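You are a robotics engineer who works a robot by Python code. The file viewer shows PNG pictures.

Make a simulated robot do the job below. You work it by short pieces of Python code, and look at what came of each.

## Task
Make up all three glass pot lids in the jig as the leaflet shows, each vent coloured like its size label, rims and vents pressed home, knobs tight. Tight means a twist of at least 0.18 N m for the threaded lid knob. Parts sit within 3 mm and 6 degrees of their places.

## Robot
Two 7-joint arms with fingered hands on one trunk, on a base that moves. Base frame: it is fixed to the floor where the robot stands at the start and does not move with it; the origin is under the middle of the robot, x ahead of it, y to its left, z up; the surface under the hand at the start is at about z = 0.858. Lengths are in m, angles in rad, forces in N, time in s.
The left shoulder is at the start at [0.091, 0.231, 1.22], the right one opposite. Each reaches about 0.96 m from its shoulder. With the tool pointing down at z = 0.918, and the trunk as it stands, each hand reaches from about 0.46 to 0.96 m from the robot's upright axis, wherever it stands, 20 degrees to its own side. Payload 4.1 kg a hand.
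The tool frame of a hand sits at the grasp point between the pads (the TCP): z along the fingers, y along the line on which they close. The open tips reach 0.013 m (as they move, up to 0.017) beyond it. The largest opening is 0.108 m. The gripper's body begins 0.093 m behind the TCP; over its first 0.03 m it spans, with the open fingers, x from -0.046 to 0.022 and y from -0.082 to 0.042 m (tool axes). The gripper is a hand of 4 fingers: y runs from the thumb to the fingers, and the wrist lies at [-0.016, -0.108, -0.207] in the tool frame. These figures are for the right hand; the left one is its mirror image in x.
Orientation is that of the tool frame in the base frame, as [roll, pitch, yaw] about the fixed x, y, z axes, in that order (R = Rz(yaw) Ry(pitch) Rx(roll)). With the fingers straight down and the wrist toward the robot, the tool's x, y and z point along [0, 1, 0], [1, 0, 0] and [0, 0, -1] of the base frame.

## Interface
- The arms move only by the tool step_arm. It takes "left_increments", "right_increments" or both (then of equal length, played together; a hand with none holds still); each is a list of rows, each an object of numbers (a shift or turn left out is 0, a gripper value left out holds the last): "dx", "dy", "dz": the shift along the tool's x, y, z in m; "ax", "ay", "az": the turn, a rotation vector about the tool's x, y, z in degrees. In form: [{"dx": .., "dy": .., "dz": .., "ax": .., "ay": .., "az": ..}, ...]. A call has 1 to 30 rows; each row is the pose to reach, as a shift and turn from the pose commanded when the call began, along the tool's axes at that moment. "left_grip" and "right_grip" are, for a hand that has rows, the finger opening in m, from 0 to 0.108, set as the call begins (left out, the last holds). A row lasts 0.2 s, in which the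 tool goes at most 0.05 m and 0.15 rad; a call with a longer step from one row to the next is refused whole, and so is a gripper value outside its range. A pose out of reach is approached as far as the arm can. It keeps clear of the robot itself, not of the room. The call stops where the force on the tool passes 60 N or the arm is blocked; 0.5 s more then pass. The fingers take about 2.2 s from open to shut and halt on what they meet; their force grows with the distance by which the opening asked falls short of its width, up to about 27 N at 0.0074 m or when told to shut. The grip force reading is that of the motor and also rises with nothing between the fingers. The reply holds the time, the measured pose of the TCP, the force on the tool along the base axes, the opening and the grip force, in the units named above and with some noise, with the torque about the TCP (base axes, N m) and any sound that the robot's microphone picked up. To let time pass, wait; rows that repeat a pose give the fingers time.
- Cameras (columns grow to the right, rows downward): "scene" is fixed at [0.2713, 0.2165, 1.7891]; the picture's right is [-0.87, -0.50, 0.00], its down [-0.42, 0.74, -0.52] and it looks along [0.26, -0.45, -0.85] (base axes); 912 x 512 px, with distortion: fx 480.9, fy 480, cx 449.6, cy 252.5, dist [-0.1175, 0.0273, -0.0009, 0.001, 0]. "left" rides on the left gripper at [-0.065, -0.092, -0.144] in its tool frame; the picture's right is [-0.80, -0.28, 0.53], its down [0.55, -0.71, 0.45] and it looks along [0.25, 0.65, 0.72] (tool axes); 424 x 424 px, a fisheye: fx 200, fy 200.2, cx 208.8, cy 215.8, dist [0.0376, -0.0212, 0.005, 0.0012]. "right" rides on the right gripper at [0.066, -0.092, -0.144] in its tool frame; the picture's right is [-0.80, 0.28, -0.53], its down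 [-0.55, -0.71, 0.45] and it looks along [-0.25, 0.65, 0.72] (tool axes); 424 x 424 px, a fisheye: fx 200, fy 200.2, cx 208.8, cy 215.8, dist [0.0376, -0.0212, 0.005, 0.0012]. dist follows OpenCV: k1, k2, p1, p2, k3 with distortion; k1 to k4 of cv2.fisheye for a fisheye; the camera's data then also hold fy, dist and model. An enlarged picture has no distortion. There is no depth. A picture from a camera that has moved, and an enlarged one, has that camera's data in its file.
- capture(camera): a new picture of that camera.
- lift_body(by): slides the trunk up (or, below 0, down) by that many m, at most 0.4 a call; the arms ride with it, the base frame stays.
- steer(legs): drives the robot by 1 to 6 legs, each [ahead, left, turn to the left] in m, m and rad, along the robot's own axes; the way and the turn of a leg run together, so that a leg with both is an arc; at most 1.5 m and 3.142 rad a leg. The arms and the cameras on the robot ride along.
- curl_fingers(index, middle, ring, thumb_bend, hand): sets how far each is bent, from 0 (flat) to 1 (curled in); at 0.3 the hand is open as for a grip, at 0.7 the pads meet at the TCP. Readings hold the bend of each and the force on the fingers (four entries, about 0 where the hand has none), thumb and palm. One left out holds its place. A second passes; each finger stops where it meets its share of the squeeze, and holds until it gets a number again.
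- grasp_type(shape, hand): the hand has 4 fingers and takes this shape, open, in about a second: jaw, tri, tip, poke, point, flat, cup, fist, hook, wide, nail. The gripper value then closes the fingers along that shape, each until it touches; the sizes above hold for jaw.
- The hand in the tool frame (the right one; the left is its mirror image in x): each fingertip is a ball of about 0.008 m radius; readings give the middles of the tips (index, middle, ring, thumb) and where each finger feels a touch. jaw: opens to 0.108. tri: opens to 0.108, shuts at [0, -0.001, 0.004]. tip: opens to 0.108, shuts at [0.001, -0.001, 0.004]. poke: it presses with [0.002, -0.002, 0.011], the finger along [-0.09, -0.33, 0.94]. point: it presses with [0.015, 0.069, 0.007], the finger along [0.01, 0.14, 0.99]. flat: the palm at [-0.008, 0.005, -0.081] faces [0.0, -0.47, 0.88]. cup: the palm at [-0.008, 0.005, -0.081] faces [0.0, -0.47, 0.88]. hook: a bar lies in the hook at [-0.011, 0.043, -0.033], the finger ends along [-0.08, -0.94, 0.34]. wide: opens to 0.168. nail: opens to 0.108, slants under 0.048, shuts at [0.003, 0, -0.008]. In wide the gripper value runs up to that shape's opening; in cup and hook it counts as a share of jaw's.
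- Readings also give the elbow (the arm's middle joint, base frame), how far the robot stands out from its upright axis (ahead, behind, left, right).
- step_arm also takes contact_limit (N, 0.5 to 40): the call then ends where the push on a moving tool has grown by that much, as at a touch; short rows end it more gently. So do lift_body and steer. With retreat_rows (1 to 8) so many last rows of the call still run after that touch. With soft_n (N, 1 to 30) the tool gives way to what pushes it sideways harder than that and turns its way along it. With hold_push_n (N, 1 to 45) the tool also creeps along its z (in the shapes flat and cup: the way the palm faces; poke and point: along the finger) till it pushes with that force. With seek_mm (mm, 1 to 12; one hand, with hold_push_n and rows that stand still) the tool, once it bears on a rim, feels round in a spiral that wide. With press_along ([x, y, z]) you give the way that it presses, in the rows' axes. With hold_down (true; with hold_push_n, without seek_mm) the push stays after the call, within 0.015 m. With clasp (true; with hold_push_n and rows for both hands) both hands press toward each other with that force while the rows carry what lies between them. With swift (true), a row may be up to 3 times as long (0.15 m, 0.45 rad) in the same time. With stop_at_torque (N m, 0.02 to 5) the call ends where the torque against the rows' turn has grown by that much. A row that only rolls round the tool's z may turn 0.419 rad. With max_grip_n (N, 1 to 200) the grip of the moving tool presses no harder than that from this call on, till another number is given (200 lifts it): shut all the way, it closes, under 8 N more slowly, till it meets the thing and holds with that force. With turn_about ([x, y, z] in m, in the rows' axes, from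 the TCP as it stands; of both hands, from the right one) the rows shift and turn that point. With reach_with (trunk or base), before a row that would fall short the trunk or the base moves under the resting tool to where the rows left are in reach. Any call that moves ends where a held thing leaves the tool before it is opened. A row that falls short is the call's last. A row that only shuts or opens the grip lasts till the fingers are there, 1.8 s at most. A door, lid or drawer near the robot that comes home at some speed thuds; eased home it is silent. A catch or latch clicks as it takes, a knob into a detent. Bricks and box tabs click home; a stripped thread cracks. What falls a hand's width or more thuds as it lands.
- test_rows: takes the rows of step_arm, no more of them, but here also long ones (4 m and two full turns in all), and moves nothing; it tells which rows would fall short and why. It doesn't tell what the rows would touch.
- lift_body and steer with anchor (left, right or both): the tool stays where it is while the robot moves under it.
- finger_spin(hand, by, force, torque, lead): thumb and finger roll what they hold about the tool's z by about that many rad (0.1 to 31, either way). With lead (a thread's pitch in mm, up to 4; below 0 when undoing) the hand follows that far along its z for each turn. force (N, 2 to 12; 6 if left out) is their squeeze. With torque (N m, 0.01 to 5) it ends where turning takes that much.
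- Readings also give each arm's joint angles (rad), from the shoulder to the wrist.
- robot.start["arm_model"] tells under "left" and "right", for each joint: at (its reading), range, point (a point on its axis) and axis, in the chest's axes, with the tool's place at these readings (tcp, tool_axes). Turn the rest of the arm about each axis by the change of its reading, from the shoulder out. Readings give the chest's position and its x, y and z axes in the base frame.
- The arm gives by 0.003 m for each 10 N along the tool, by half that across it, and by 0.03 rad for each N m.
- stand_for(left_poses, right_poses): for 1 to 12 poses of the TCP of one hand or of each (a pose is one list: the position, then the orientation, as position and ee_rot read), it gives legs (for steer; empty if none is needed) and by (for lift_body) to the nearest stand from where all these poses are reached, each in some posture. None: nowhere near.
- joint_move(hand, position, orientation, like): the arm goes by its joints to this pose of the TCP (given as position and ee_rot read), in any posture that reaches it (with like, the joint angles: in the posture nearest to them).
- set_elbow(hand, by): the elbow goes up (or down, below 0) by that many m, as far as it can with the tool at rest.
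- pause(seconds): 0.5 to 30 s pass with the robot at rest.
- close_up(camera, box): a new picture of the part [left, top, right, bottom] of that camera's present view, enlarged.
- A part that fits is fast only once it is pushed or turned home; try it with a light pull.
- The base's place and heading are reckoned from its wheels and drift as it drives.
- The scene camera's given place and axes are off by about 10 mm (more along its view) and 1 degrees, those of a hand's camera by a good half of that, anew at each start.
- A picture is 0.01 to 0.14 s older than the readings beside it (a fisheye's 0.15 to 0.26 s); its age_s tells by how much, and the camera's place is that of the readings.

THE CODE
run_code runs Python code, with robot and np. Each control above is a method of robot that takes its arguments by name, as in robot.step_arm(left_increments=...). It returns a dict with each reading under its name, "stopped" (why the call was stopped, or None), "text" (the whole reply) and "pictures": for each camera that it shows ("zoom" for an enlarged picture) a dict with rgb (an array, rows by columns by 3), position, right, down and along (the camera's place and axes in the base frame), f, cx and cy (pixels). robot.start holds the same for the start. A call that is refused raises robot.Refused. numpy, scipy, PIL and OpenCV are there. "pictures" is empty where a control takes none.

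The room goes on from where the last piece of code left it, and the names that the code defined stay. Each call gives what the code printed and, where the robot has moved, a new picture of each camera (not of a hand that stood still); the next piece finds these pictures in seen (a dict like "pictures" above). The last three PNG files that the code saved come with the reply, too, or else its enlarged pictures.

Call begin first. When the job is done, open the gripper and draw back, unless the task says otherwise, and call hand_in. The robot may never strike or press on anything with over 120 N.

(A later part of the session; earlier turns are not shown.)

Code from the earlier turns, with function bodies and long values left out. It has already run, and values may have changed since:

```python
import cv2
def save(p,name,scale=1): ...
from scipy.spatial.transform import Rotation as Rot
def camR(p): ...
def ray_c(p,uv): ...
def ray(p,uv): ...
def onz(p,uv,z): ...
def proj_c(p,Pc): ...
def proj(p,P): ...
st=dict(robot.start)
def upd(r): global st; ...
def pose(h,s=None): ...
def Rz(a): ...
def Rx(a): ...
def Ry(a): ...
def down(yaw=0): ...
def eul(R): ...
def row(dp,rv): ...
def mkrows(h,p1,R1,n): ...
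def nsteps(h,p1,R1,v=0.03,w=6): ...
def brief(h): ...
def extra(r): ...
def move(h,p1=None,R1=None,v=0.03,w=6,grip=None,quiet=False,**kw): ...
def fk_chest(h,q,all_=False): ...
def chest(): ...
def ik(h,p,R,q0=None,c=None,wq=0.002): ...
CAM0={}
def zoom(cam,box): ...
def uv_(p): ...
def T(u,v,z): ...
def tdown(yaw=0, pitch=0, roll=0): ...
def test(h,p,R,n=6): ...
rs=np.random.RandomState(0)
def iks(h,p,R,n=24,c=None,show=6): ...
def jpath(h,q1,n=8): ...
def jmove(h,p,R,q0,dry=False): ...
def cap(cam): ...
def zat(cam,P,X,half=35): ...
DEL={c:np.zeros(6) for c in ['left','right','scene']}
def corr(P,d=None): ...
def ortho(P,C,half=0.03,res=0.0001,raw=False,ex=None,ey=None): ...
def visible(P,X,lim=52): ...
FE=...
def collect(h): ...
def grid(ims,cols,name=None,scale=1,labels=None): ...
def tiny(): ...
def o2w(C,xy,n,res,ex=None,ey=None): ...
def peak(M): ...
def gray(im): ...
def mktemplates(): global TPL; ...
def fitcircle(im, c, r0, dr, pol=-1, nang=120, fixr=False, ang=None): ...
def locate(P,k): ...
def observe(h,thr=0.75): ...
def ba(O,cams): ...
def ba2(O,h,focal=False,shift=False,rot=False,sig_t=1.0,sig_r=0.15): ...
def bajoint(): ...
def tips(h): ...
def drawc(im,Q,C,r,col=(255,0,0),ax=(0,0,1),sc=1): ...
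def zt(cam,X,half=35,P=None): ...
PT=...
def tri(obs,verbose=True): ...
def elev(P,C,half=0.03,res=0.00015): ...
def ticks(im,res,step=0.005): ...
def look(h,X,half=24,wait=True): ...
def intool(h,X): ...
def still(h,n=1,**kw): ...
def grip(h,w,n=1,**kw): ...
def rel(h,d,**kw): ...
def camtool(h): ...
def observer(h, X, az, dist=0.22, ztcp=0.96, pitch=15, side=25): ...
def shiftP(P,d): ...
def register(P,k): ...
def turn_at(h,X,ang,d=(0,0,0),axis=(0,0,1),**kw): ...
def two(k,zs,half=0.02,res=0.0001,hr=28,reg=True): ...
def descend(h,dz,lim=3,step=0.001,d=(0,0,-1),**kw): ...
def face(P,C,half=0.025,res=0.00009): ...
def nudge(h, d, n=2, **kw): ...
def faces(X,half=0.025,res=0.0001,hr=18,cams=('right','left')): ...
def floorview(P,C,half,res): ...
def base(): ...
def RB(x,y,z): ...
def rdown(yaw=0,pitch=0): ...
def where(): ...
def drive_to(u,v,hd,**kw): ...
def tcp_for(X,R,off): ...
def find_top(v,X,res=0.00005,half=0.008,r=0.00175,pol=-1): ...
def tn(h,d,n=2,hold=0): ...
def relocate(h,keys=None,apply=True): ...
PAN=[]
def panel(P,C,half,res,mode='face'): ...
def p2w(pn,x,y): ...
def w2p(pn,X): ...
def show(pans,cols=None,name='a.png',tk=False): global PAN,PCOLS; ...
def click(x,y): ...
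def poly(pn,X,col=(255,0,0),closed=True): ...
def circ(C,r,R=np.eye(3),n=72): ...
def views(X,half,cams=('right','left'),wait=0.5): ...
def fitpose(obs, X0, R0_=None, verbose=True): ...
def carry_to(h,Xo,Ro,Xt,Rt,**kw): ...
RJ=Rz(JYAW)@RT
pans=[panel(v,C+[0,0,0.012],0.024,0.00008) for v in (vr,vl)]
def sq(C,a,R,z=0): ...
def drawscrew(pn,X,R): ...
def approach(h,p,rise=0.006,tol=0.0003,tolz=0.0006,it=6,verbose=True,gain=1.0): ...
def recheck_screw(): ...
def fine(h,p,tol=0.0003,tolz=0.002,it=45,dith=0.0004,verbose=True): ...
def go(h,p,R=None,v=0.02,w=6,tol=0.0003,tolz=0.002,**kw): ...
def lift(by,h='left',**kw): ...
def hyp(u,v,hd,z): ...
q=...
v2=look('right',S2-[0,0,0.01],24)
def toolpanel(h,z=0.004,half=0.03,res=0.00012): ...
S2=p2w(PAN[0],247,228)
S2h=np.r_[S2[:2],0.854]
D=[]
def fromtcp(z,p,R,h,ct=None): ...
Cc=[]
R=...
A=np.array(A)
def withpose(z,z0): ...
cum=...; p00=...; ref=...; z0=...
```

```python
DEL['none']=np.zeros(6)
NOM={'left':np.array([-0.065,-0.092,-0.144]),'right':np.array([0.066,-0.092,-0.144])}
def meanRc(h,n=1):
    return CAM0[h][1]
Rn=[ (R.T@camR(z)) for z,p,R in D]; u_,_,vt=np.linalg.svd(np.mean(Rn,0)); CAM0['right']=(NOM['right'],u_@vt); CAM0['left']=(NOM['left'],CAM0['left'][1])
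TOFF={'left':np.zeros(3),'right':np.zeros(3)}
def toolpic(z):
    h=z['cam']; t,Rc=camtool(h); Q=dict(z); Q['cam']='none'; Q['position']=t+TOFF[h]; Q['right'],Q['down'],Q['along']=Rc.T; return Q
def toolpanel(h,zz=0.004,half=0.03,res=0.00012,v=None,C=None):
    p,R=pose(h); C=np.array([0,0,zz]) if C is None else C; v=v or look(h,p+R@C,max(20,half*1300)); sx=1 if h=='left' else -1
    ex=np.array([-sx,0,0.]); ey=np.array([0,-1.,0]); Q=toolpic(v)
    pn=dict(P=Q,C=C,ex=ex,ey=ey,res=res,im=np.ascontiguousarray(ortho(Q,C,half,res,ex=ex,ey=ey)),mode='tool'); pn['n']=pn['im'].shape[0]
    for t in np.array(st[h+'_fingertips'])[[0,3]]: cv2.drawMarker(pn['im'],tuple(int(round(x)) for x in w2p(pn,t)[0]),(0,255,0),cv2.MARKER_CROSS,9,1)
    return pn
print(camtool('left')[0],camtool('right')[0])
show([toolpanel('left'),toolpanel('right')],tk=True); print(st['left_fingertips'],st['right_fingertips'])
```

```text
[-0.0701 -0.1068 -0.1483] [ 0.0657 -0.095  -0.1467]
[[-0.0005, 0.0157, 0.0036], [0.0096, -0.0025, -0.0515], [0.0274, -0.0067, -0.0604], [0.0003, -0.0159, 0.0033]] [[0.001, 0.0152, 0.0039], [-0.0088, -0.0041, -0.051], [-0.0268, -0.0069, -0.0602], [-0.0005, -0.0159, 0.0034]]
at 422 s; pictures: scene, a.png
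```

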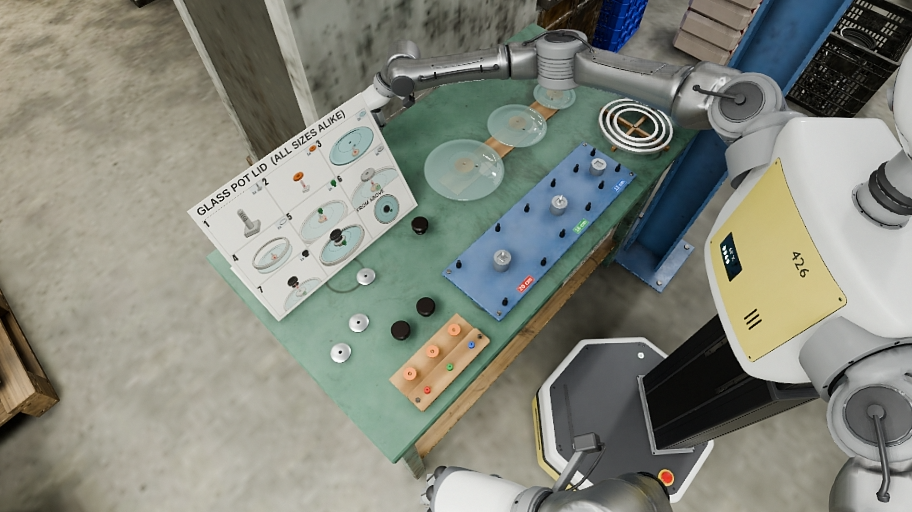

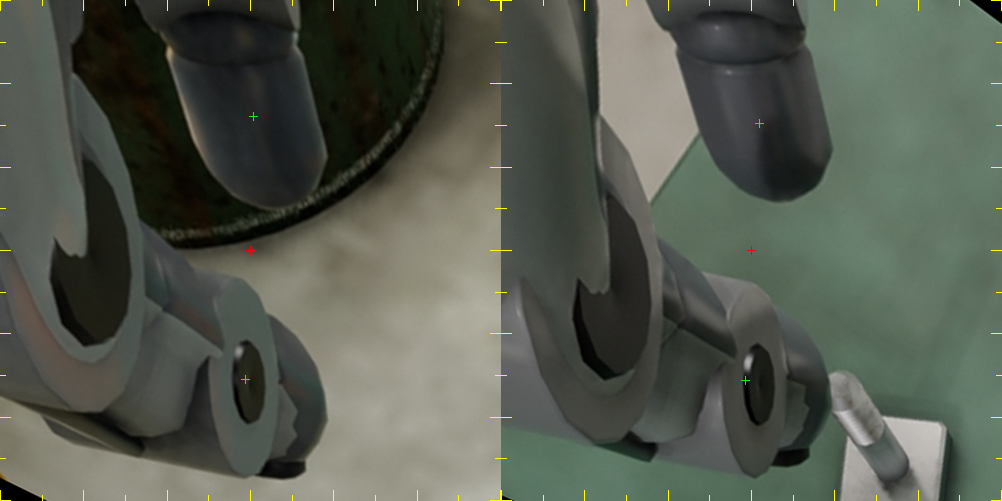

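```python
def snap(h,X,half=0.02):
    # enlarged picture about X, placed by the mean of both pose readings with the fixed mount
    upd(robot.pause(seconds=0.5)); p,R=pose(h); t,Rc=CAM0[h]
    P=dict(seenP[h]); P['position']=p+R@t; P['right'],P['down'],P['along']=(R@Rc).T
    z=zt(h,X,max(14,200*half*1.15/np.linalg.norm(X-P['position'])),P)
    pm=0.5*(p+z['position']-R@t)
    z['position']=pm+R@t; z['right'],z['down'],z['along']=(R@Rc).T; z['tcp']=pm; z['R']=R
    return z
seenP={h:{k:v for k,v in cap(h).items() if k!='rgb'} for h in ('left','right')}
def servo(h,meas,tol=0.0004,tolz=0.002,it=25,dith=0.0003,verbose=True):
    # meas() gives the shift that the hand still needs
    c=np.zeros(3); B=[]; log=[]
    for i in range(it):
        need=meas(); log.append(np.round(uv_(need)*1000,1).tolist())
        t=tol*(1 if i<12 else 1.4)
        if (np.linalg.norm(need[:2])<t and abs(need[2])<tolz) or i==it-1: break
        B.append(c+need); cn=np.mean(B[-6:],0)+rs.randn(3)*dith*(i>1)
        r=tn(h,pose(h)[1].T@(cn-c),max(1,int(np.linalg.norm(cn-c)/0.003)),1); c=cn
        if r['stopped']: print(r['stopped']); break
    if verbose: print('servo',len(log),log[:2],'...',log[-2:])
    return need
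class Track:
    # follows a flat patch of the scene by correlation in rectified pictures
    def __init__(s,z,X,half,res=0.0001,mask=None):
        s.X=np.array(X); s.half=half; s.res=res; s.t=ortho(z,X,half,res).astype(np.float32); s.mask=mask
    def find(s,z,X=None,rng=0.005):
        X=s.X if X is None else X
        g=ortho(z,X,s.half+rng,s.res).astype(np.float32)
        M=cv2.matchTemplate(g,s.t,cv2.TM_CCOEFF_NORMED); x,y,q=peak(M); s.q=q
        return o2w(X,(x+(s.t.shape[1]-1)/2,y+(s.t.shape[0]-1)/2),g.shape[0],s.res)
R=tdown(55); OFF=[0.002,0.0003,-0.006]
go('right',tcp_for(S2,R,OFF),R,tol=0,contact_limit=4); brief('right')
z=snap('right',S2-[0,0,0.008])
show([panel(z,S2,0.02,0.0001,'top')],tk=True)
```

```text
right p [ 0.8939 -0.4153  0.8715] rot [179.9  -0.1 132.5] F [-0.5, -0.2, -0.5] T [0.01, 0.0, -0.02] w 0.0167 gf 0.0 ff [0.0, 0.1, 0.0, 0.0, 0.0, 0.0] | stop: None
at 424 s; pictures: scene, right, a.png
```

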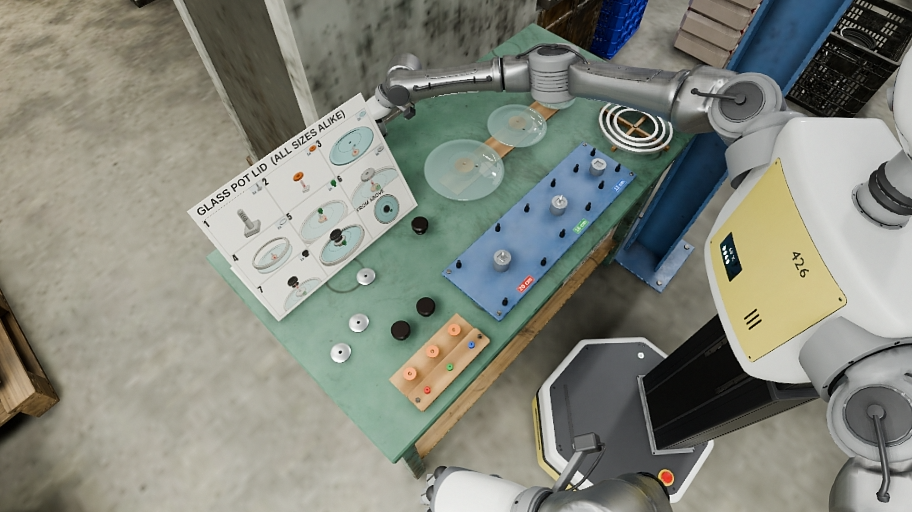

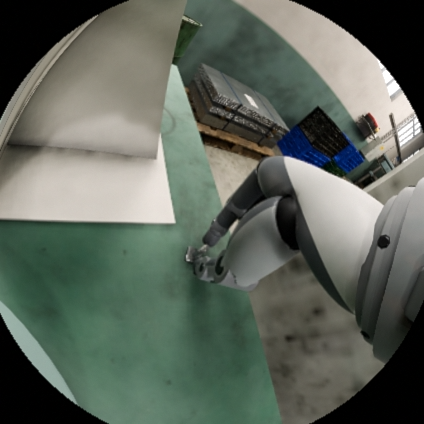

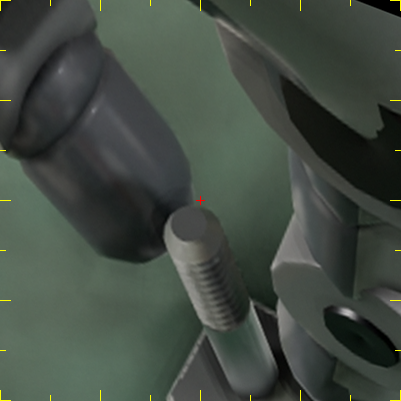

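```python
top=p2w(PAN[0],188,224); tc=p2w(PAN[0],193,238); tk=Track(z,tc,0.0028)
def meas():
    global z
    z=snap('right',top-[0,0,0.008]); X=tk.find(z)+top-tc
    return tcp_for(X,z['R'],OFF)-z['tcp']
servo('right',meas,tol=0.0004,tolz=0.001)
pa=panel(z,top,0.02,0.0001,'top')
grip('right',0.0,3,max_grip_n=6); upd(robot.pause(seconds=1)); brief('right'); print(st['right_fingertips'])
rel('right',[0,0,0.012],v=0.006); upd(robot.pause(seconds=1)); brief('right'); print(st['right_fingertips'])
z=snap('right',top-[0,0,0.0])
show([pa,panel(z,top+[0,0,0.0],0.02,0.0001)],tk=True)
```

```text
servo 9 [[-4.5, 1.1, 0.9], [0.4, 0.4, -0.3]] ... [[0.6, 0.6, -0.1], [0.1, -0.1, -0.2]]
right p [ 0.8884 -0.413   0.871 ] rot [179.9  -0.1 132.5] F [-0.1, 0.3, -0.2] T [0.02, 0.0, 0.05] w 0.0049 gf 5.5 ff [4.5, 0.1, 0.0, 0.0, 4.7, 0.1] | stop: None
right p [ 0.8884 -0.413   0.871 ] rot [179.9  -0.1 132.5] F [-0.1, -0.4, 0.0] T [0.02, 0.0, -0.02] w 0.0043 gf 6.0 ff [4.4, 0.0, 0.0, 0.0, 4.6, 0.0] | stop: None
[[0.0009, 0.0071, 0.0037], [-0.0096, -0.0025, -0.0633], [-0.027, -0.0048, -0.071], [0.0009, -0.0093, 0.0019]]
right p [ 0.8897 -0.4129  0.8844] rot [180.   -0.1 132.5] F [0.9, -0.1, -0.5] T [-0.01, 0.0, 0.03] w 0.0043 gf 6.3 ff [4.4, 0.0, 0.1, 0.0, 4.4, 0.0] | stop: None
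right p [ 0.8897 -0.4126  0.8843] rot [179.9  -0.1 132.5] F [0.3, 0.0, 0.2] T [-0.02, -0.01, 0.01] w 0.0043 gf 5.9 ff [4.4, 0.0, 0.0, 0.0, 4.5, 0.0] | stop: None
[[0.0009, 0.0071, 0.0037], [-0.0096, -0.0025, -0.0633], [-0.027, -0.0048, -0.071], [0.0009, -0.0093, 0.0019]]
at 438 s; pictures: scene, right, a.png
```

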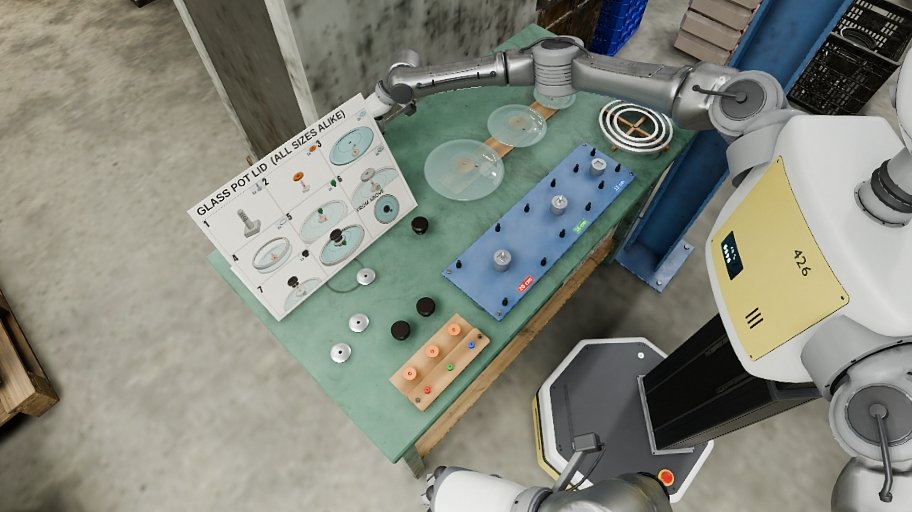

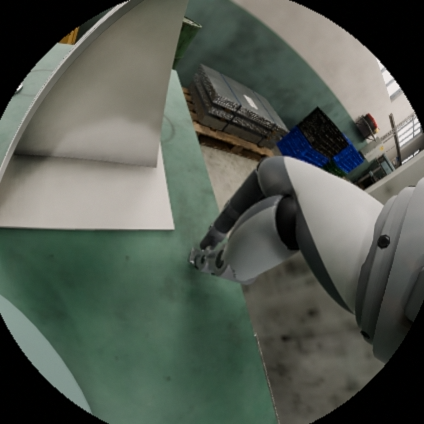

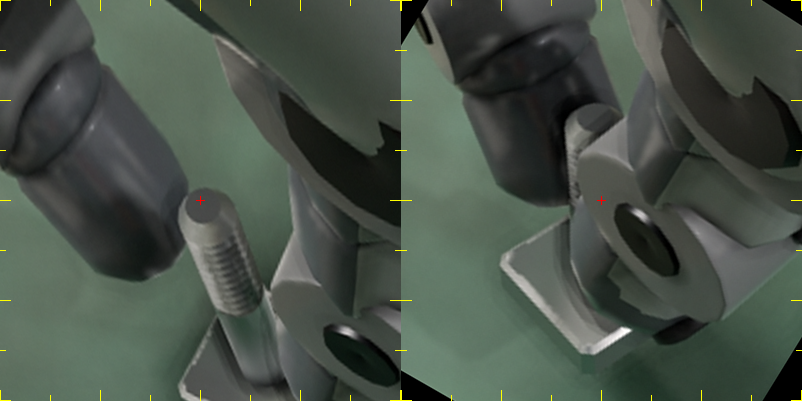

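```python
rel('right',[0,0,0.05],v=0.015,quiet=True)
move('right',T(0.92,-0.33,0.98),v=0.02,quiet=True)
move('right',T(0.72,-0.33,1.05),v=0.025,quiet=True); print(st['right_joint angles'])
upd(robot.set_elbow(hand='right',by=-0.15)); print(st['right_joint angles'],st['right_elbow'])
drive_to(-0.07,-0.3,45)
move('right',RB(0.62,-0.25,1.08),rdown(0),v=0.025); print(st['right_joint angles'],uv_(pose('right')[0]))
lift(0.05)
drive_to(-0.07,-0.3,0); brief('right')
print(st['left_joint angles'],st['right_joint angles'])
```

```text
[0.169, 1.939, -0.632, 2.227, 1.086, -0.431, 0.775]
[1.932, 1.969, -2.349, 2.255, 1.103, -0.531, 0.67] [0.3386, -0.7994, 1.3834]
None
base uv [-0.0717 -0.3021] heading 44.3 out [0.613, 0.289, 0.656, 0.682] chest z 1.2657
right p [ 0.5215 -0.1685  1.0815] rot [179.8   0.  121.5] F [0.1, -0.6, -0.8] T [0.02, 0.01, -0.02] w 0.0052 gf 5.9 ff [4.2, 0.0, 0.0, 0.1, 4.1, 0.1] | stop: None
[1.759, 1.339, -1.958, 2.262, 0.85, -0.934, 1.606] [ 0.5458 -0.0497  1.0815]
lift 0.05 -> [-0.2 -0.  47. ] F [-0.7, 0.4, -1.1] ff [0.0, 0.0, 0.0, 0.0, 0.0, 0.1] 
None
base uv [-0.0713 -0.2981] heading -0.5 out [0.663, 0.289, 0.658, 0.603] chest z 1.3152
right p [ 0.4075 -0.6657  1.1311] rot [179.9   0.   76.7] F [-0.3, -0.7, 0.2] T [-0.03, -0.02, -0.03] w 0.0049 gf 5.8 ff [4.1, 0.1, 0.0, 0.0, 4.0, 0.0] | stop: None
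[0.771, 1.393, -0.721, 2.456, 0.826, -1.176, 1.098] [1.768, 1.337, -1.972, 2.262, 0.848, -0.927, 1.613]
at 455 s; pictures: scene, right, left
```

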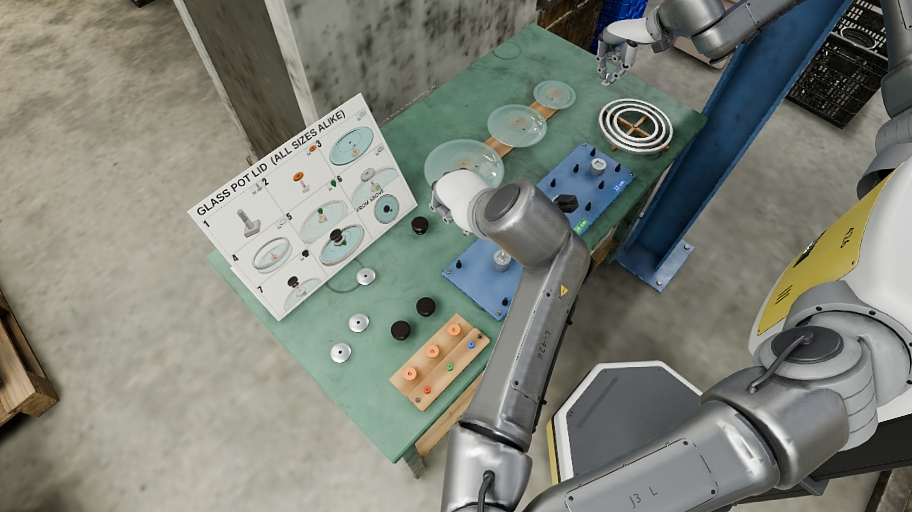

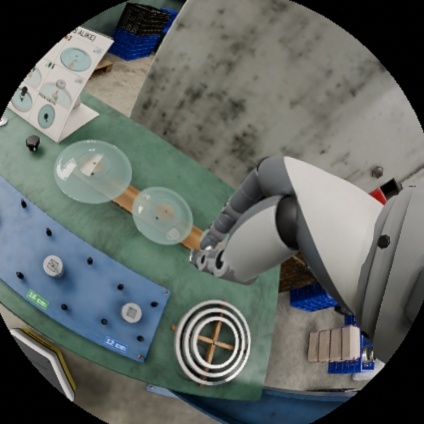

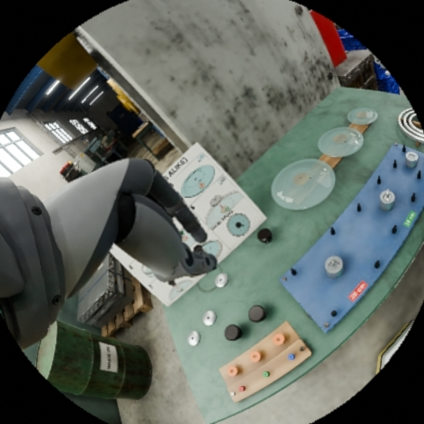

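```python
lift(0.03)
move('right',T(0.52,-0.56,1.0),tdown(-8),v=0.02,quiet=True); print(st['right_joint angles'])
relocate('right',['L16','L12','P16','P12']); relocate('right',['L16','L12','P16','P12'])
k='P12'; C=FE[k]
p,R=observer('left',C,-105,ztcp=0.96); print(uv_(p))
move('left',T(0.55,-0.2,1.08),tdown(-50,10),quiet=True); test('left',p,R)
move('left',p+[0,0,0.04],R,quiet=True); move('left',p,R,quiet=True); print(st['left_joint angles'])
relocate('left',['L16','L12','P16','P12'],apply=False)
go('right',C+[0,0,0.038],tdown(-8.3),v=0.015,tol=0); brief('right')
vs=[register(v,k) for v in views(C+[0,0,0.012],0.032)]; print([v[1:] for v in vs]); vr,vl=[v[0] for v in vs]
show([panel(v,C+[0,0,0.017],0.028,0.00008) for v in (vr,vl)])
```

```text
lift 0.03 -> [-0.  -1.3 28.6] F [0.2, 0.0, -0.3] ff [0.1, 0.0, 0.1, 0.0, 0.0, 0.0] 
[1.389, 1.187, -1.99, 2.182, 0.403, -1.014, 1.976]
L12 0.97 [-0.9 -3.3]; P16 0.9 [-0.2 -2.6]; P12 1.01 [-0.8 -2.7]; 
 rot -0.1 shift [-0.7 -2.9  0. ]
L12 0.97 [-0.3 -0.6]; P16 0.88 [0.2 0.4]; P12 0.98 [-0.1  0.2]; 
 rot 0.01 shift [-0.1 -0.   0. ]
[ 0.6432 -0.4744  0.96  ]
[ 0.6432 -0.4744  0.96  ] every row is in reach | q [ 1.08  0.11 -0.88  0.95  1.45 -0.83 -0.73] 0.0001 elb [ 0.36 -0.11  1.18]
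[1.15, 0.197, -1.087, 1.014, 1.618, -0.707, -0.688]
L12 0.96 [0.3 0.2]; P12 0.92 [0.1 0.1]; 
 rot 0.0 shift [0.2 0.1 0. ]
right p [ 0.361  -0.6537  0.9225] rot [180.    0.1  68.9] F [0.1, -0.2, -0.1] T [0.01, 0.01, 0.0] w 0.0052 gf 5.7 ff [4.3, 0.0, 0.0, 0.0, 4.2, 0.0] | stop: None
[(array([-1.61, -1.28,  0.  ]), 0.77), (array([-0.1 , -0.45,  0.  ]), 0.66)]
at 468 s; pictures: scene, right, left, a.png
```

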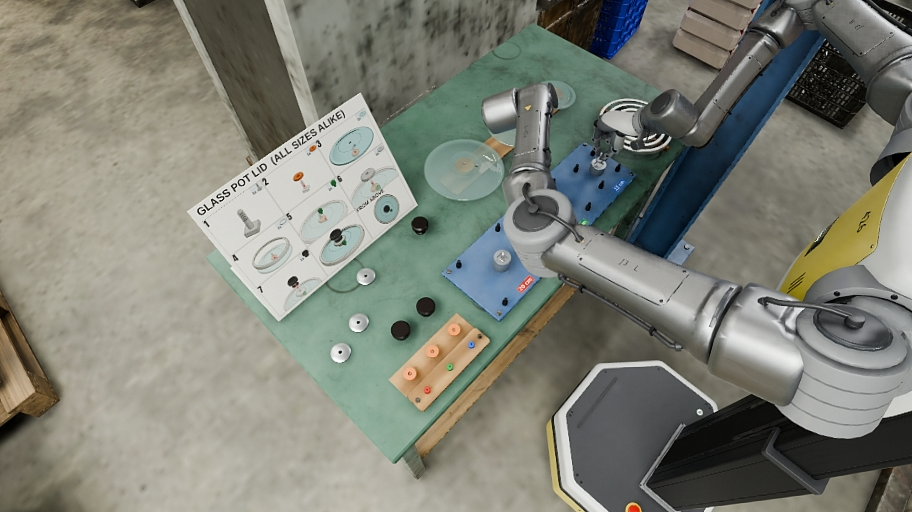

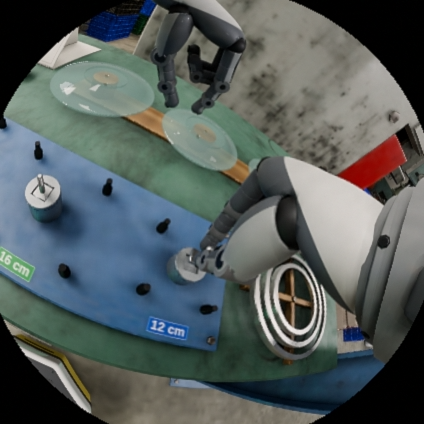

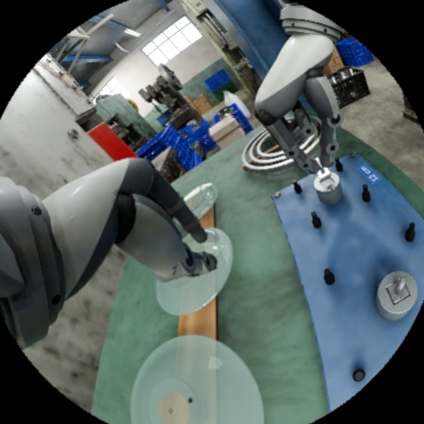

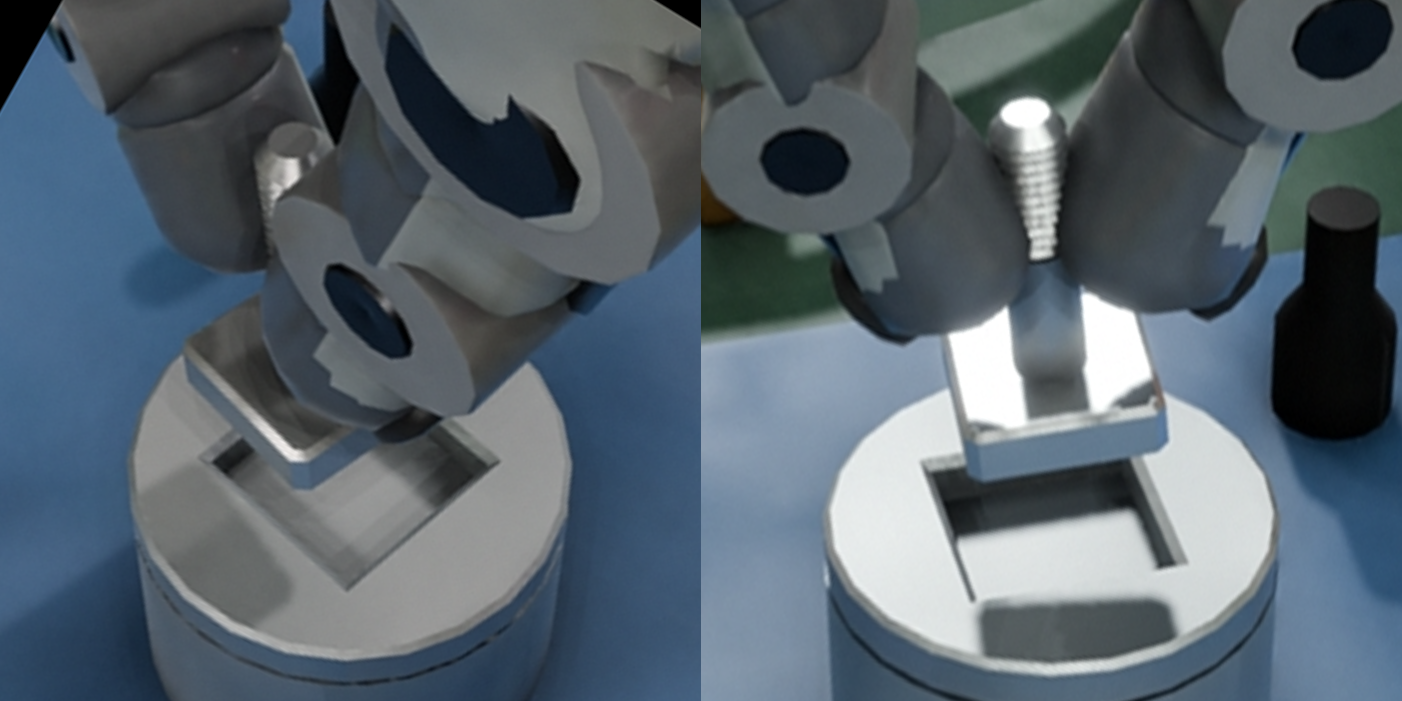

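```python
c=7.7
obs=[(click(303,461),(-c,c,-.6)),(click(186,356),(c,c,-.6)),(click(294,139),(0,0,24)),
     (click(974,445),(c,c,-.6)),(click(1163,412),(-c,c,-.6)),(click(1026,113),(0,0,24)),(click(1050,360),(0,0,0))]
Xs,Rs=fitpose(obs,C)
obs=[(click(347,590),(-q,q,0)),(click(199,458),(q,q,0)),(click(501,462),(-q,-q,0)),(click(974,601),(q,q,0)),(click(1187,563),(-q,q,0)),(click(921,461),(q,-q,0))]
Xp,Rp=fitpose(obs,C)
carry_to('right',Xs,Rs,C+[0,0,0.008],RJ,v=0.005,w=2,tol=0); brief('right')
class Patch:
    def __init__(s,z,X,hw,hh,res=0.0001,rng=0.006):
        s.z0=z; s.X=np.array(X); s.res=res; s.rng=rng; s.half=max(hw,hh)+rng
        pn=panel(z,X,s.half,res); s.pn=pn; n=pn['n']; c=(n-1)//2; a=int(hw/res); b=int(hh/res)
        s.t=pn['im'][c-b:c+b+1,c-a:c+a+1].astype(np.float32); s.a=a; s.b=b; s.c=c; s.m=int(rng/res)
    def shift(s,z):
        g=ortho(withpose(z,s.z0),s.X,s.half,s.res,ex=s.pn['ex'],ey=s.pn['ey']).astype(np.float32); c=s.c; m=s.m-1
        g=g[c-s.b-m:c+s.b+m+1,c-s.a-m:c+s.a+m+1]
        x,y,q=peak(cv2.matchTemplate(g,s.t,cv2.TM_CCOEFF_NORMED)); s.q=q
        return np.array([x-m,y-m])*s.res
class Pair:
    # real shift of the holding hand against the target since the reference pictures
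    def __init__(s,h,zs,Xc,half,tgt,part):
        s.h=h; s.o='left' if h=='right' else 'right'; s.Xc=Xc; s.half=half; Z={z['cam']:z for z in zs}; s.Z=Z
        s.own=Patch(Z[h],*tgt(Z[h])); s.ot=Patch(Z[s.o],*tgt(Z[s.o])); s.op=Patch(Z[s.o],*part(Z[s.o]))
    def d(s):
        zs=views(s.Xc,s.half,(s.h,s.o)); s.last={z['cam']:withpose(z,s.Z[z['cam']]) for z in zs}; s.raw=zs
        a=-s.own.shift(zs[0]); b=s.op.shift(zs[1])-s.ot.shift(zs[1])
        A=np.array([s.own.pn['ex'],s.own.pn['ey'],s.op.pn['ex'],s.op.pn['ey']]); y=np.r_[a,b]
        d=np.linalg.lstsq(A,y,rcond=None)[0]; s.res=np.linalg.norm(A@d-y); s.q=min(s.own.q,s.ot.q,s.op.q)
        return d
def toward(z,X,d):
    w=corr(z)['position']-X; w[2]=0; return X+d*w/np.linalg.norm(w)
vs=[register(v,k) for v in views(C+[0,0,0.008],0.036)]; print([v[1:] for v in vs]); vr,vl=[v[0] for v in vs]
PR=Pair('right',[vr,vl],C+[0,0,0.008],0.036,lambda z:(toward(z,C,0.019)-[0,0,0.001],0.022,0.006),lambda z:(C+[0,0,0.022],0.012,0.008))
pans=[panel(v,C+[0,0,0.012],0.024,0.00008) for v in (vr,vl)]
for pn in pans: drawscrew(pn,C+[0,0,0.008],RJ); poly(pn,sq(C,0.00915,RJ),(0,255,0))
show(pans)
```

```text
pos rel [ 0.81  2.72 18.31] rot(u,v,z) [ 0.3  5.5 -4.9] res [0.66 0.25 0.44 0.27 0.36 0.47 0.06]
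Traceback (most recent call last):
  File "code69", line 6, in <module>
    Xp,Rp=fitpose(obs,C)
          ~~~~~~~^^^^^^^
  File "code53", line 5, in fitpose
    L=[(corr(o[0][0]),o[0][1],np.array(o[1])/1000.) for o in obs]; L=[(Q['position'],ray(Q,uv)[0],m) for Q,uv,m in L]
                              ~~~~~~~~^^^^^^
ValueError: setting an array element with a sequence. The requested array has an inhomogeneous shape after 1 dimensions. The detected shape was (3,) + inhomogeneous part.
at 468 s; pictures: none, as the robot has not moved
```

```python
qq=9.15
obs=[(click(347,590),(-qq,qq,0)),(click(199,458),(qq,qq,0)),(click(501,462),(-qq,-qq,0)),(click(974,601),(qq,qq,0)),(click(1187,563),(-qq,qq,0)),(click(921,461),(qq,-qq,0))]
Xp,Rp=fitpose(obs,C)
carry_to('right',Xs,Rs,C+[0,0,0.008],RJ,v=0.005,w=2,tol=0); brief('right')
class Patch:
    def __init__(s,z,X,hw,hh,res=0.0001,rng=0.006):
        s.z0=z; s.X=np.array(X); s.res=res; s.rng=rng; s.half=max(hw,hh)+rng
        pn=panel(z,X,s.half,res); s.pn=pn; n=pn['n']; c=(n-1)//2; a=int(hw/res); b=int(hh/res)
        s.t=pn['im'][c-b:c+b+1,c-a:c+a+1].astype(np.float32); s.a=a; s.b=b; s.c=c; s.m=int(rng/res)
    def shift(s,z):
        g=ortho(withpose(z,s.z0),s.X,s.half,s.res,ex=s.pn['ex'],ey=s.pn['ey']).astype(np.float32); c=s.c; m=s.m-1
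        g=g[c-s.b-m:c+s.b+m+1,c-s.a-m:c+s.a+m+1]
        x,y,q=peak(cv2.matchTemplate(g,s.t,cv2.TM_CCOEFF_NORMED)); s.q=q
        return np.array([x-m,y-m])*s.res
class Pair:
    # real shift of the holding hand against the target since the reference pictures
    def __init__(s,h,zs,Xc,half,tgt,part):
        s.h=h; s.o='left' if h=='right' else 'right'; s.Xc=Xc; s.half=half; Z={z['cam']:z for z in zs}; s.Z=Z
        s.own=Patch(Z[h],*tgt(Z[h])); s.ot=Patch(Z[s.o],*tgt(Z[s.o])); s.op=Patch(Z[s.o],*part(Z[s.o]))
    def d(s):
        zs=views(s.Xc,s.half,(s.h,s.o)); s.last={z['cam']:withpose(z,s.Z[z['cam']]) for z in zs}; s.raw=zs
        a=-s.own.shift(zs[0]); b=s.op.shift(zs[1])-s.ot.shift(zs[1])
        A=np.array([s.own.pn['ex'],s.own.pn['ey'],s.op.pn['ex'],s.op.pn['ey']]); y=np.r_[a,b]
        d=np.linalg.lstsq(A,y,rcond=None)[0]; s.res=np.linalg.norm(A@d-y); s.q=min(s.own.q,s.ot.q,s.op.q)
        return d
def toward(z,X,d):
    w=corr(z)['position']-X; w[2]=0; return X+d*w/np.linalg.norm(w)
vs=[register(v,k) for v in views(C+[0,0,0.008],0.036)]; print([v[1:] for v in vs]); vr,vl=[v[0] for v in vs]
PR=Pair('right',[vr,vl],C+[0,0,0.008],0.036,lambda z:(toward(z,C,0.019)-[0,0,0.001],0.022,0.006),lambda z:(C+[0,0,0.022],0.012,0.008))
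pans=[panel(v,C+[0,0,0.012],0.024,0.00008) for v in (vr,vl)]
for pn in pans: drawscrew(pn,C+[0,0,0.008],RJ); poly(pn,sq(C,0.00915,RJ),(0,255,0))
show(pans)
```

```text
pos rel [ 0.02 -0.    0.2 ] rot(u,v,z) [ 0.4  1.2 -0.5] res [0.26 0.2  0.13 0.41 0.29 0.19]
right p [ 0.3572 -0.6549  0.9136] rot [174.7  -0.2  73.7] F [0.1, -0.5, -0.3] T [-0.01, 0.0, 0.05] w 0.0052 gf 6.0 ff [4.2, 0.0, 0.1, 0.0, 4.2, 0.1] | stop: None
[(array([-0.59, -0.03,  0.  ]), 0.73), (array([-0.07, -0.23,  0.  ]), 0.75)]
at 470 s; pictures: scene, right, a.png
```

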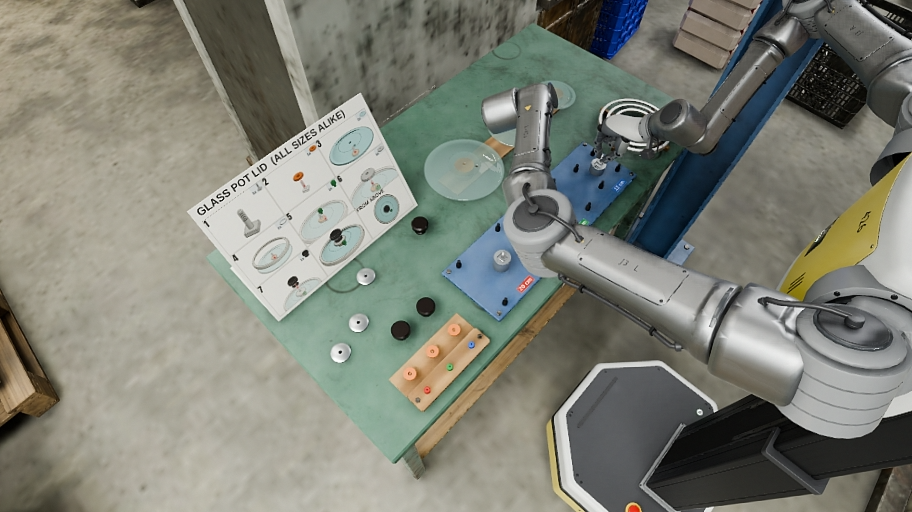

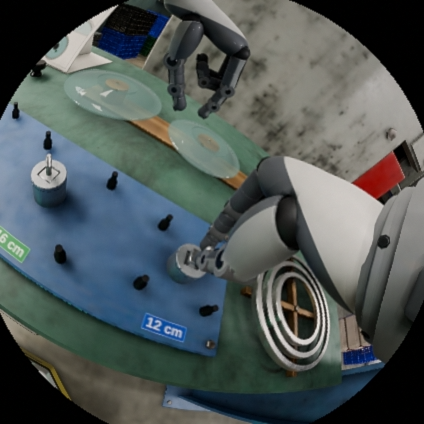

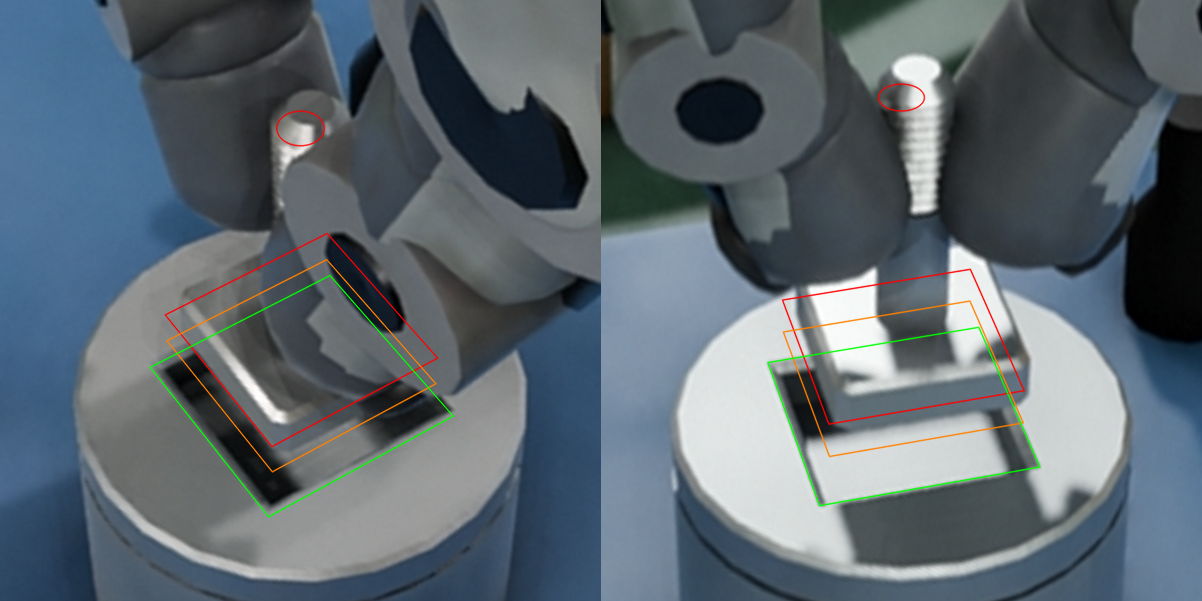

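```python
c=7.6
obs=[(click(283,425),(-c,c,-.6)),(click(180,303),(c,c,-.6)),(click(310,106),(0,0,24)),
     (click(843,396),(c,c,-.6)),(click(1027,365),(-c,c,-.6)),(click(917,69),(0,0,24))]
Xs,Rs=fitpose(obs,C)
need0=C+[0,0,0.0053]-Xs
need=servo('right',lambda:need0-PR.d(),tol=0.00035,tolz=0.0007); print(PR.q,PR.res)
def showscrew(zt_):
    vs=[register(v,k)[0] for v in views(C+[0,0,0.008],0.036)]
    pans=[panel(v,C+[0,0,0.012],0.024,0.0001) for v in vs]
    for pn in pans: drawscrew(pn,C+[0,0,zt_],RJ); poly(pn,sq(C,0.00915,RJ),(0,255,0))
    show(pans)
showscrew(0.0053-need[2])
```

```text
pos rel [-0.79 -0.29 10.35] rot(u,v,z) [-0.3 -0.4  0.2] res [0.28 0.14 0.48 0.26 0.28 0.34]
servo 12 [[1.0, 0.3, -5.0], [0.6, 0.5, -0.4]] ... [[-0.4, 0.7, -0.2], [0.2, -0.2, 0.2]]
0.821562 2.6722717566630453e-05
at 482 s; pictures: scene, right, a.png
```

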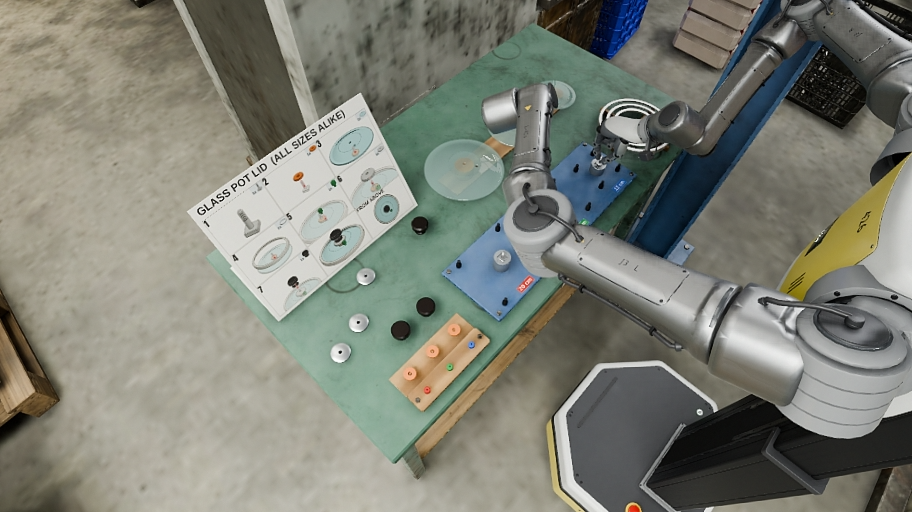

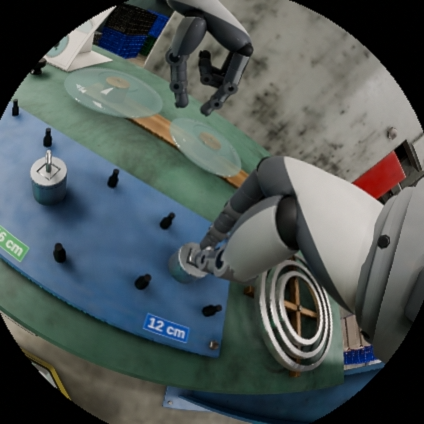

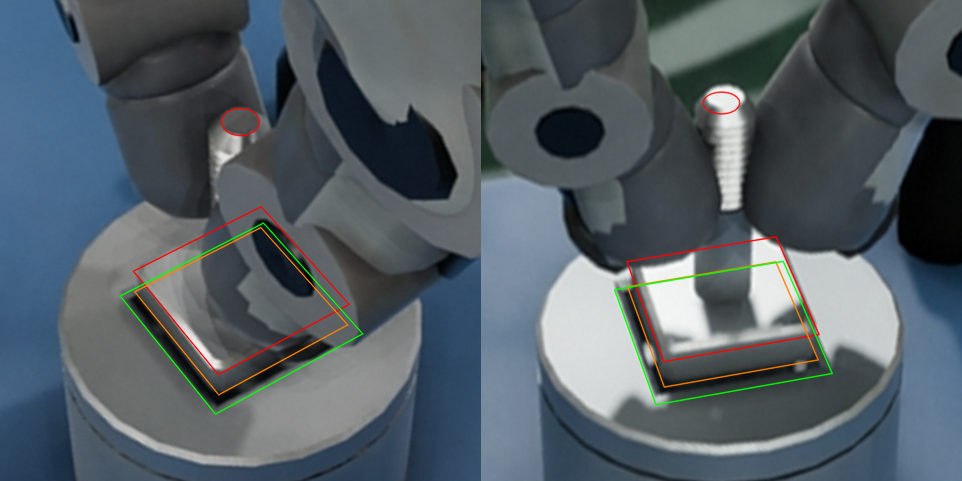

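```python
grip('right',0.014,4); rel('right',[0,0,0.05],v=0.015,quiet=True)
vs=views(C+[0,0,0.008],0.03); pans=[panel(v,C+[0,0,0.008],0.022,0.00012) for v in vs]
rel('right',[0,0,0.06],quiet=True)
move('left',T(0.55,-0.25,1.03),tdown(-55),quiet=True)
PT['w2']=PT['w1']+T(0.002,0.064,0); PT['w3']=PT['w1']+T(0.003,0.129,0)
move('left',T(0.56,0.0,0.95),tdown(-55),quiet=True); print(st['left_joint angles'])
for w in ('w1','w2','w3'):
    z=snap('left',PT[w],0.025); pans.append(panel(z,PT[w],0.022,0.00012,'top')); pans[-1]['im']=ticks(pans[-1]['im'],0.00012)
show(pans)
```

```text
right p [ 0.3571 -0.6553  0.9088] rot [174.7  -0.2  73.7] F [0.6, 0.3, -0.4] T [0.01, 0.0, -0.02] w 0.0154 gf 0.1 ff [0.0, 0.1, 0.0, 0.1, 0.0, 0.1] | stop: None
[0.86, 1.201, -1.185, 1.796, 1.496, -0.627, -0.271]
at 494 s; pictures: scene, right, left, a.png
```

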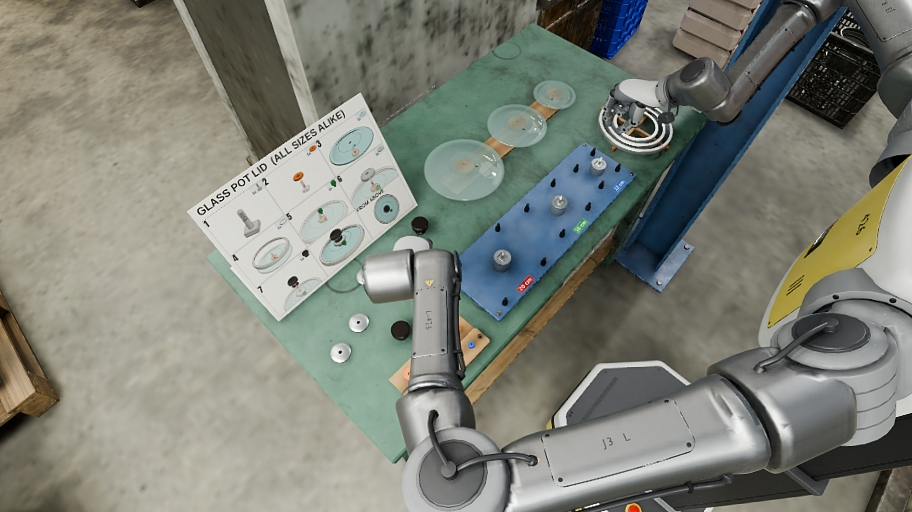

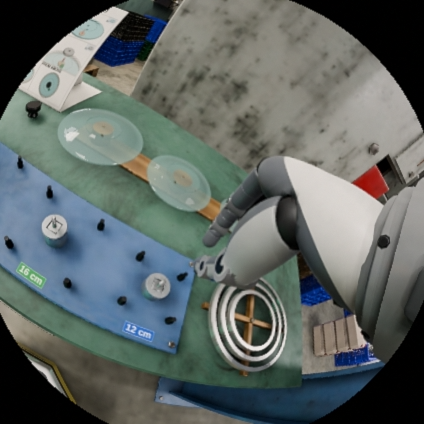

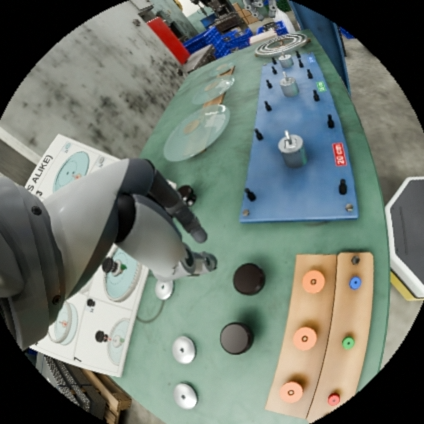

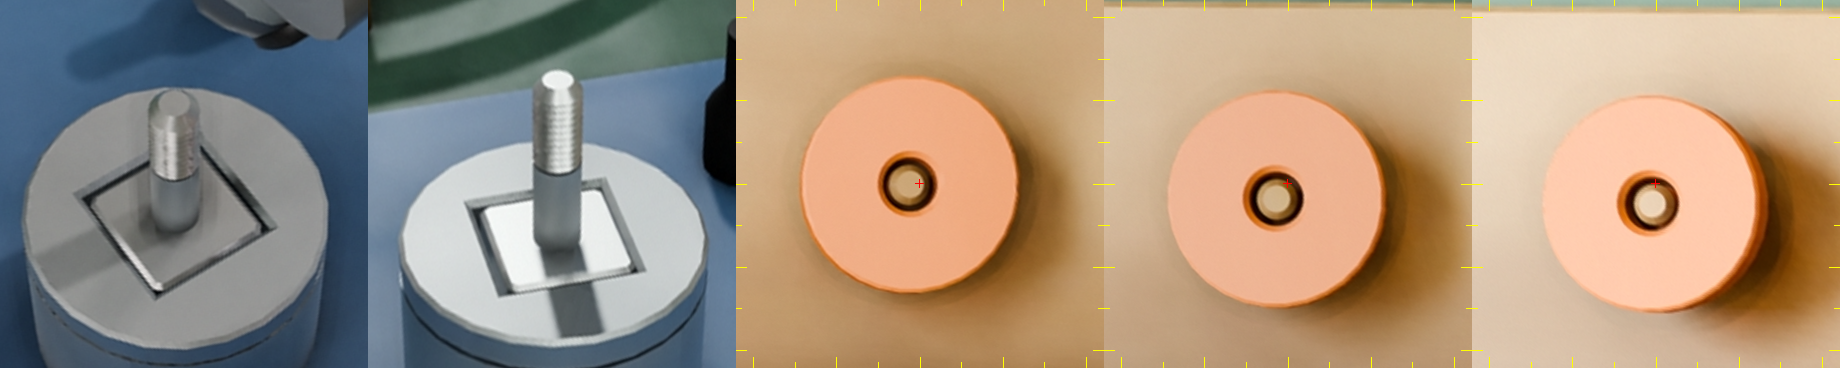

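```python
def findcirc(z,X,r,chan=2,pol=-1,dr=0.002,res=0.0001,ang=None,fixr=True,coarse=0.0):
    half=r+dr+coarse+0.002; im=ortho(z,X,half,res).astype(np.float32); n=im.shape[0]
    g=im@np.array(chan,np.float32) if not np.isscalar(chan) else im[...,chan]
    c=((n-1)/2,(n-1)/2)
    if coarse:
        gb=cv2.GaussianBlur(g,(0,0),2); gx=cv2.Sobel(gb,cv2.CV_32F,1,0); gy=cv2.Sobel(gb,cv2.CV_32F,0,1); m=np.hypot(gx,gy); s_=np.percentile(m,85)+1e-6
        gx/=np.maximum(m,s_); gy/=np.maximum(m,s_)
        a=np.radians(np.linspace(*(ang or (0,357)),120)); K=int(coarse/res); acc=np.zeros((2*K+1,2*K+1),np.float32); c0=int(c[0])
        for t in a:
            x=c0+int(round(np.cos(t)*r/res)); y=c0+int(round(np.sin(t)*r/res))
            w=gx[y-K:y+K+1,x-K:x+K+1]*np.cos(t)+gy[y-K:y+K+1,x-K:x+K+1]*np.sin(t)
            acc+=np.abs(w) if pol==0 else np.maximum(w*pol,0)
        y,x=np.unravel_index(acc.argmax(),acc.shape); c=(c0+x-K,c0+y-K); dr=min(dr,0.0007)
    c,rr,q_=fitcircle(g,c,r/res,dr/res,pol,fixr=fixr,ang=ang)
    return o2w(X,c,n,res),rr*res,q_
for w,pn in zip(('w1','w2','w3'),PAN[2:]):
    X,r_,q_=findcirc(pn['P'],np.r_[PT[w][:2],0.8646],0.0126,2,-1,fixr=False,coarse=0.004); print(w,uv_(X),r_,q_); PT[w]=X
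def pick_round(h,X,R,off,open_,find,force=6,zup=0.03,tol=0.0005,half=0.02,close=True):
    # X: the feature that find() measures; off: where it should lie in the tool frame
    go(h,tcp_for(X,R,off)+[0,0,zup],R,tol=0,grip=open_,v=0.025)
    z=snap(h,X,half); X1,r_,q_=find(z,X); print('from above',(uv_(X1-X)*1000).round(1),round(q_,2))
    if q_>0.4: X=X1
    r=go(h,tcp_for(X,R,off),R,tol=0,v=0.01,contact_limit=4)
    S={}
    def meas():
        S['z']=z=snap(h,X,half); S['X'],r_,S['q']=find(z,X)
        return tcp_for(S['X'],z['R'],off)-z['tcp']
    servo(h,meas,tol=tol,tolz=0.001,it=16); print('q',round(S['q'],2))
    pn=panel(S['z'],S['X'],half,half/200,'top')
    if close:
        grip(h,0.0,3,max_grip_n=force); upd(robot.pause(seconds=0.5)); print(st[h+'_fingertips'])
    return S['X'],pn
fw=lambda z,X:findcirc(z,X,0.004,2,1,dr=0.0006,coarse=0.004,res=0.00005)
X,pn=pick_round('left',PT['w1'],tdown(-45),[-0.0006,-0.0006,0.003],0.038,fw,close=False)
poly(pn,circ(X,0.004)); poly(pn,circ(X,0.0126)); show([pn,panel(pn['P'],X,0.03,0.00015)])
```

```text
w1 [0.4655 0.0073 0.8646] 0.012812084395208981 0.7416666666666667
w2 [0.4659 0.0715 0.8646] 0.0127564455206116 0.75
w3 [0.4663 0.1355 0.8646] 0.0125761778738057 0.825
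from above [ 0.6 -0.8  0. ] 0.41
servo 2 [[-1.0, 1.0, 1.4], [0.1, -0.3, 0.4]] ... [[-1.0, 1.0, 1.4], [0.1, -0.3, 0.4]]
q 0.42
at 500 s; pictures: scene, left, a.png
```

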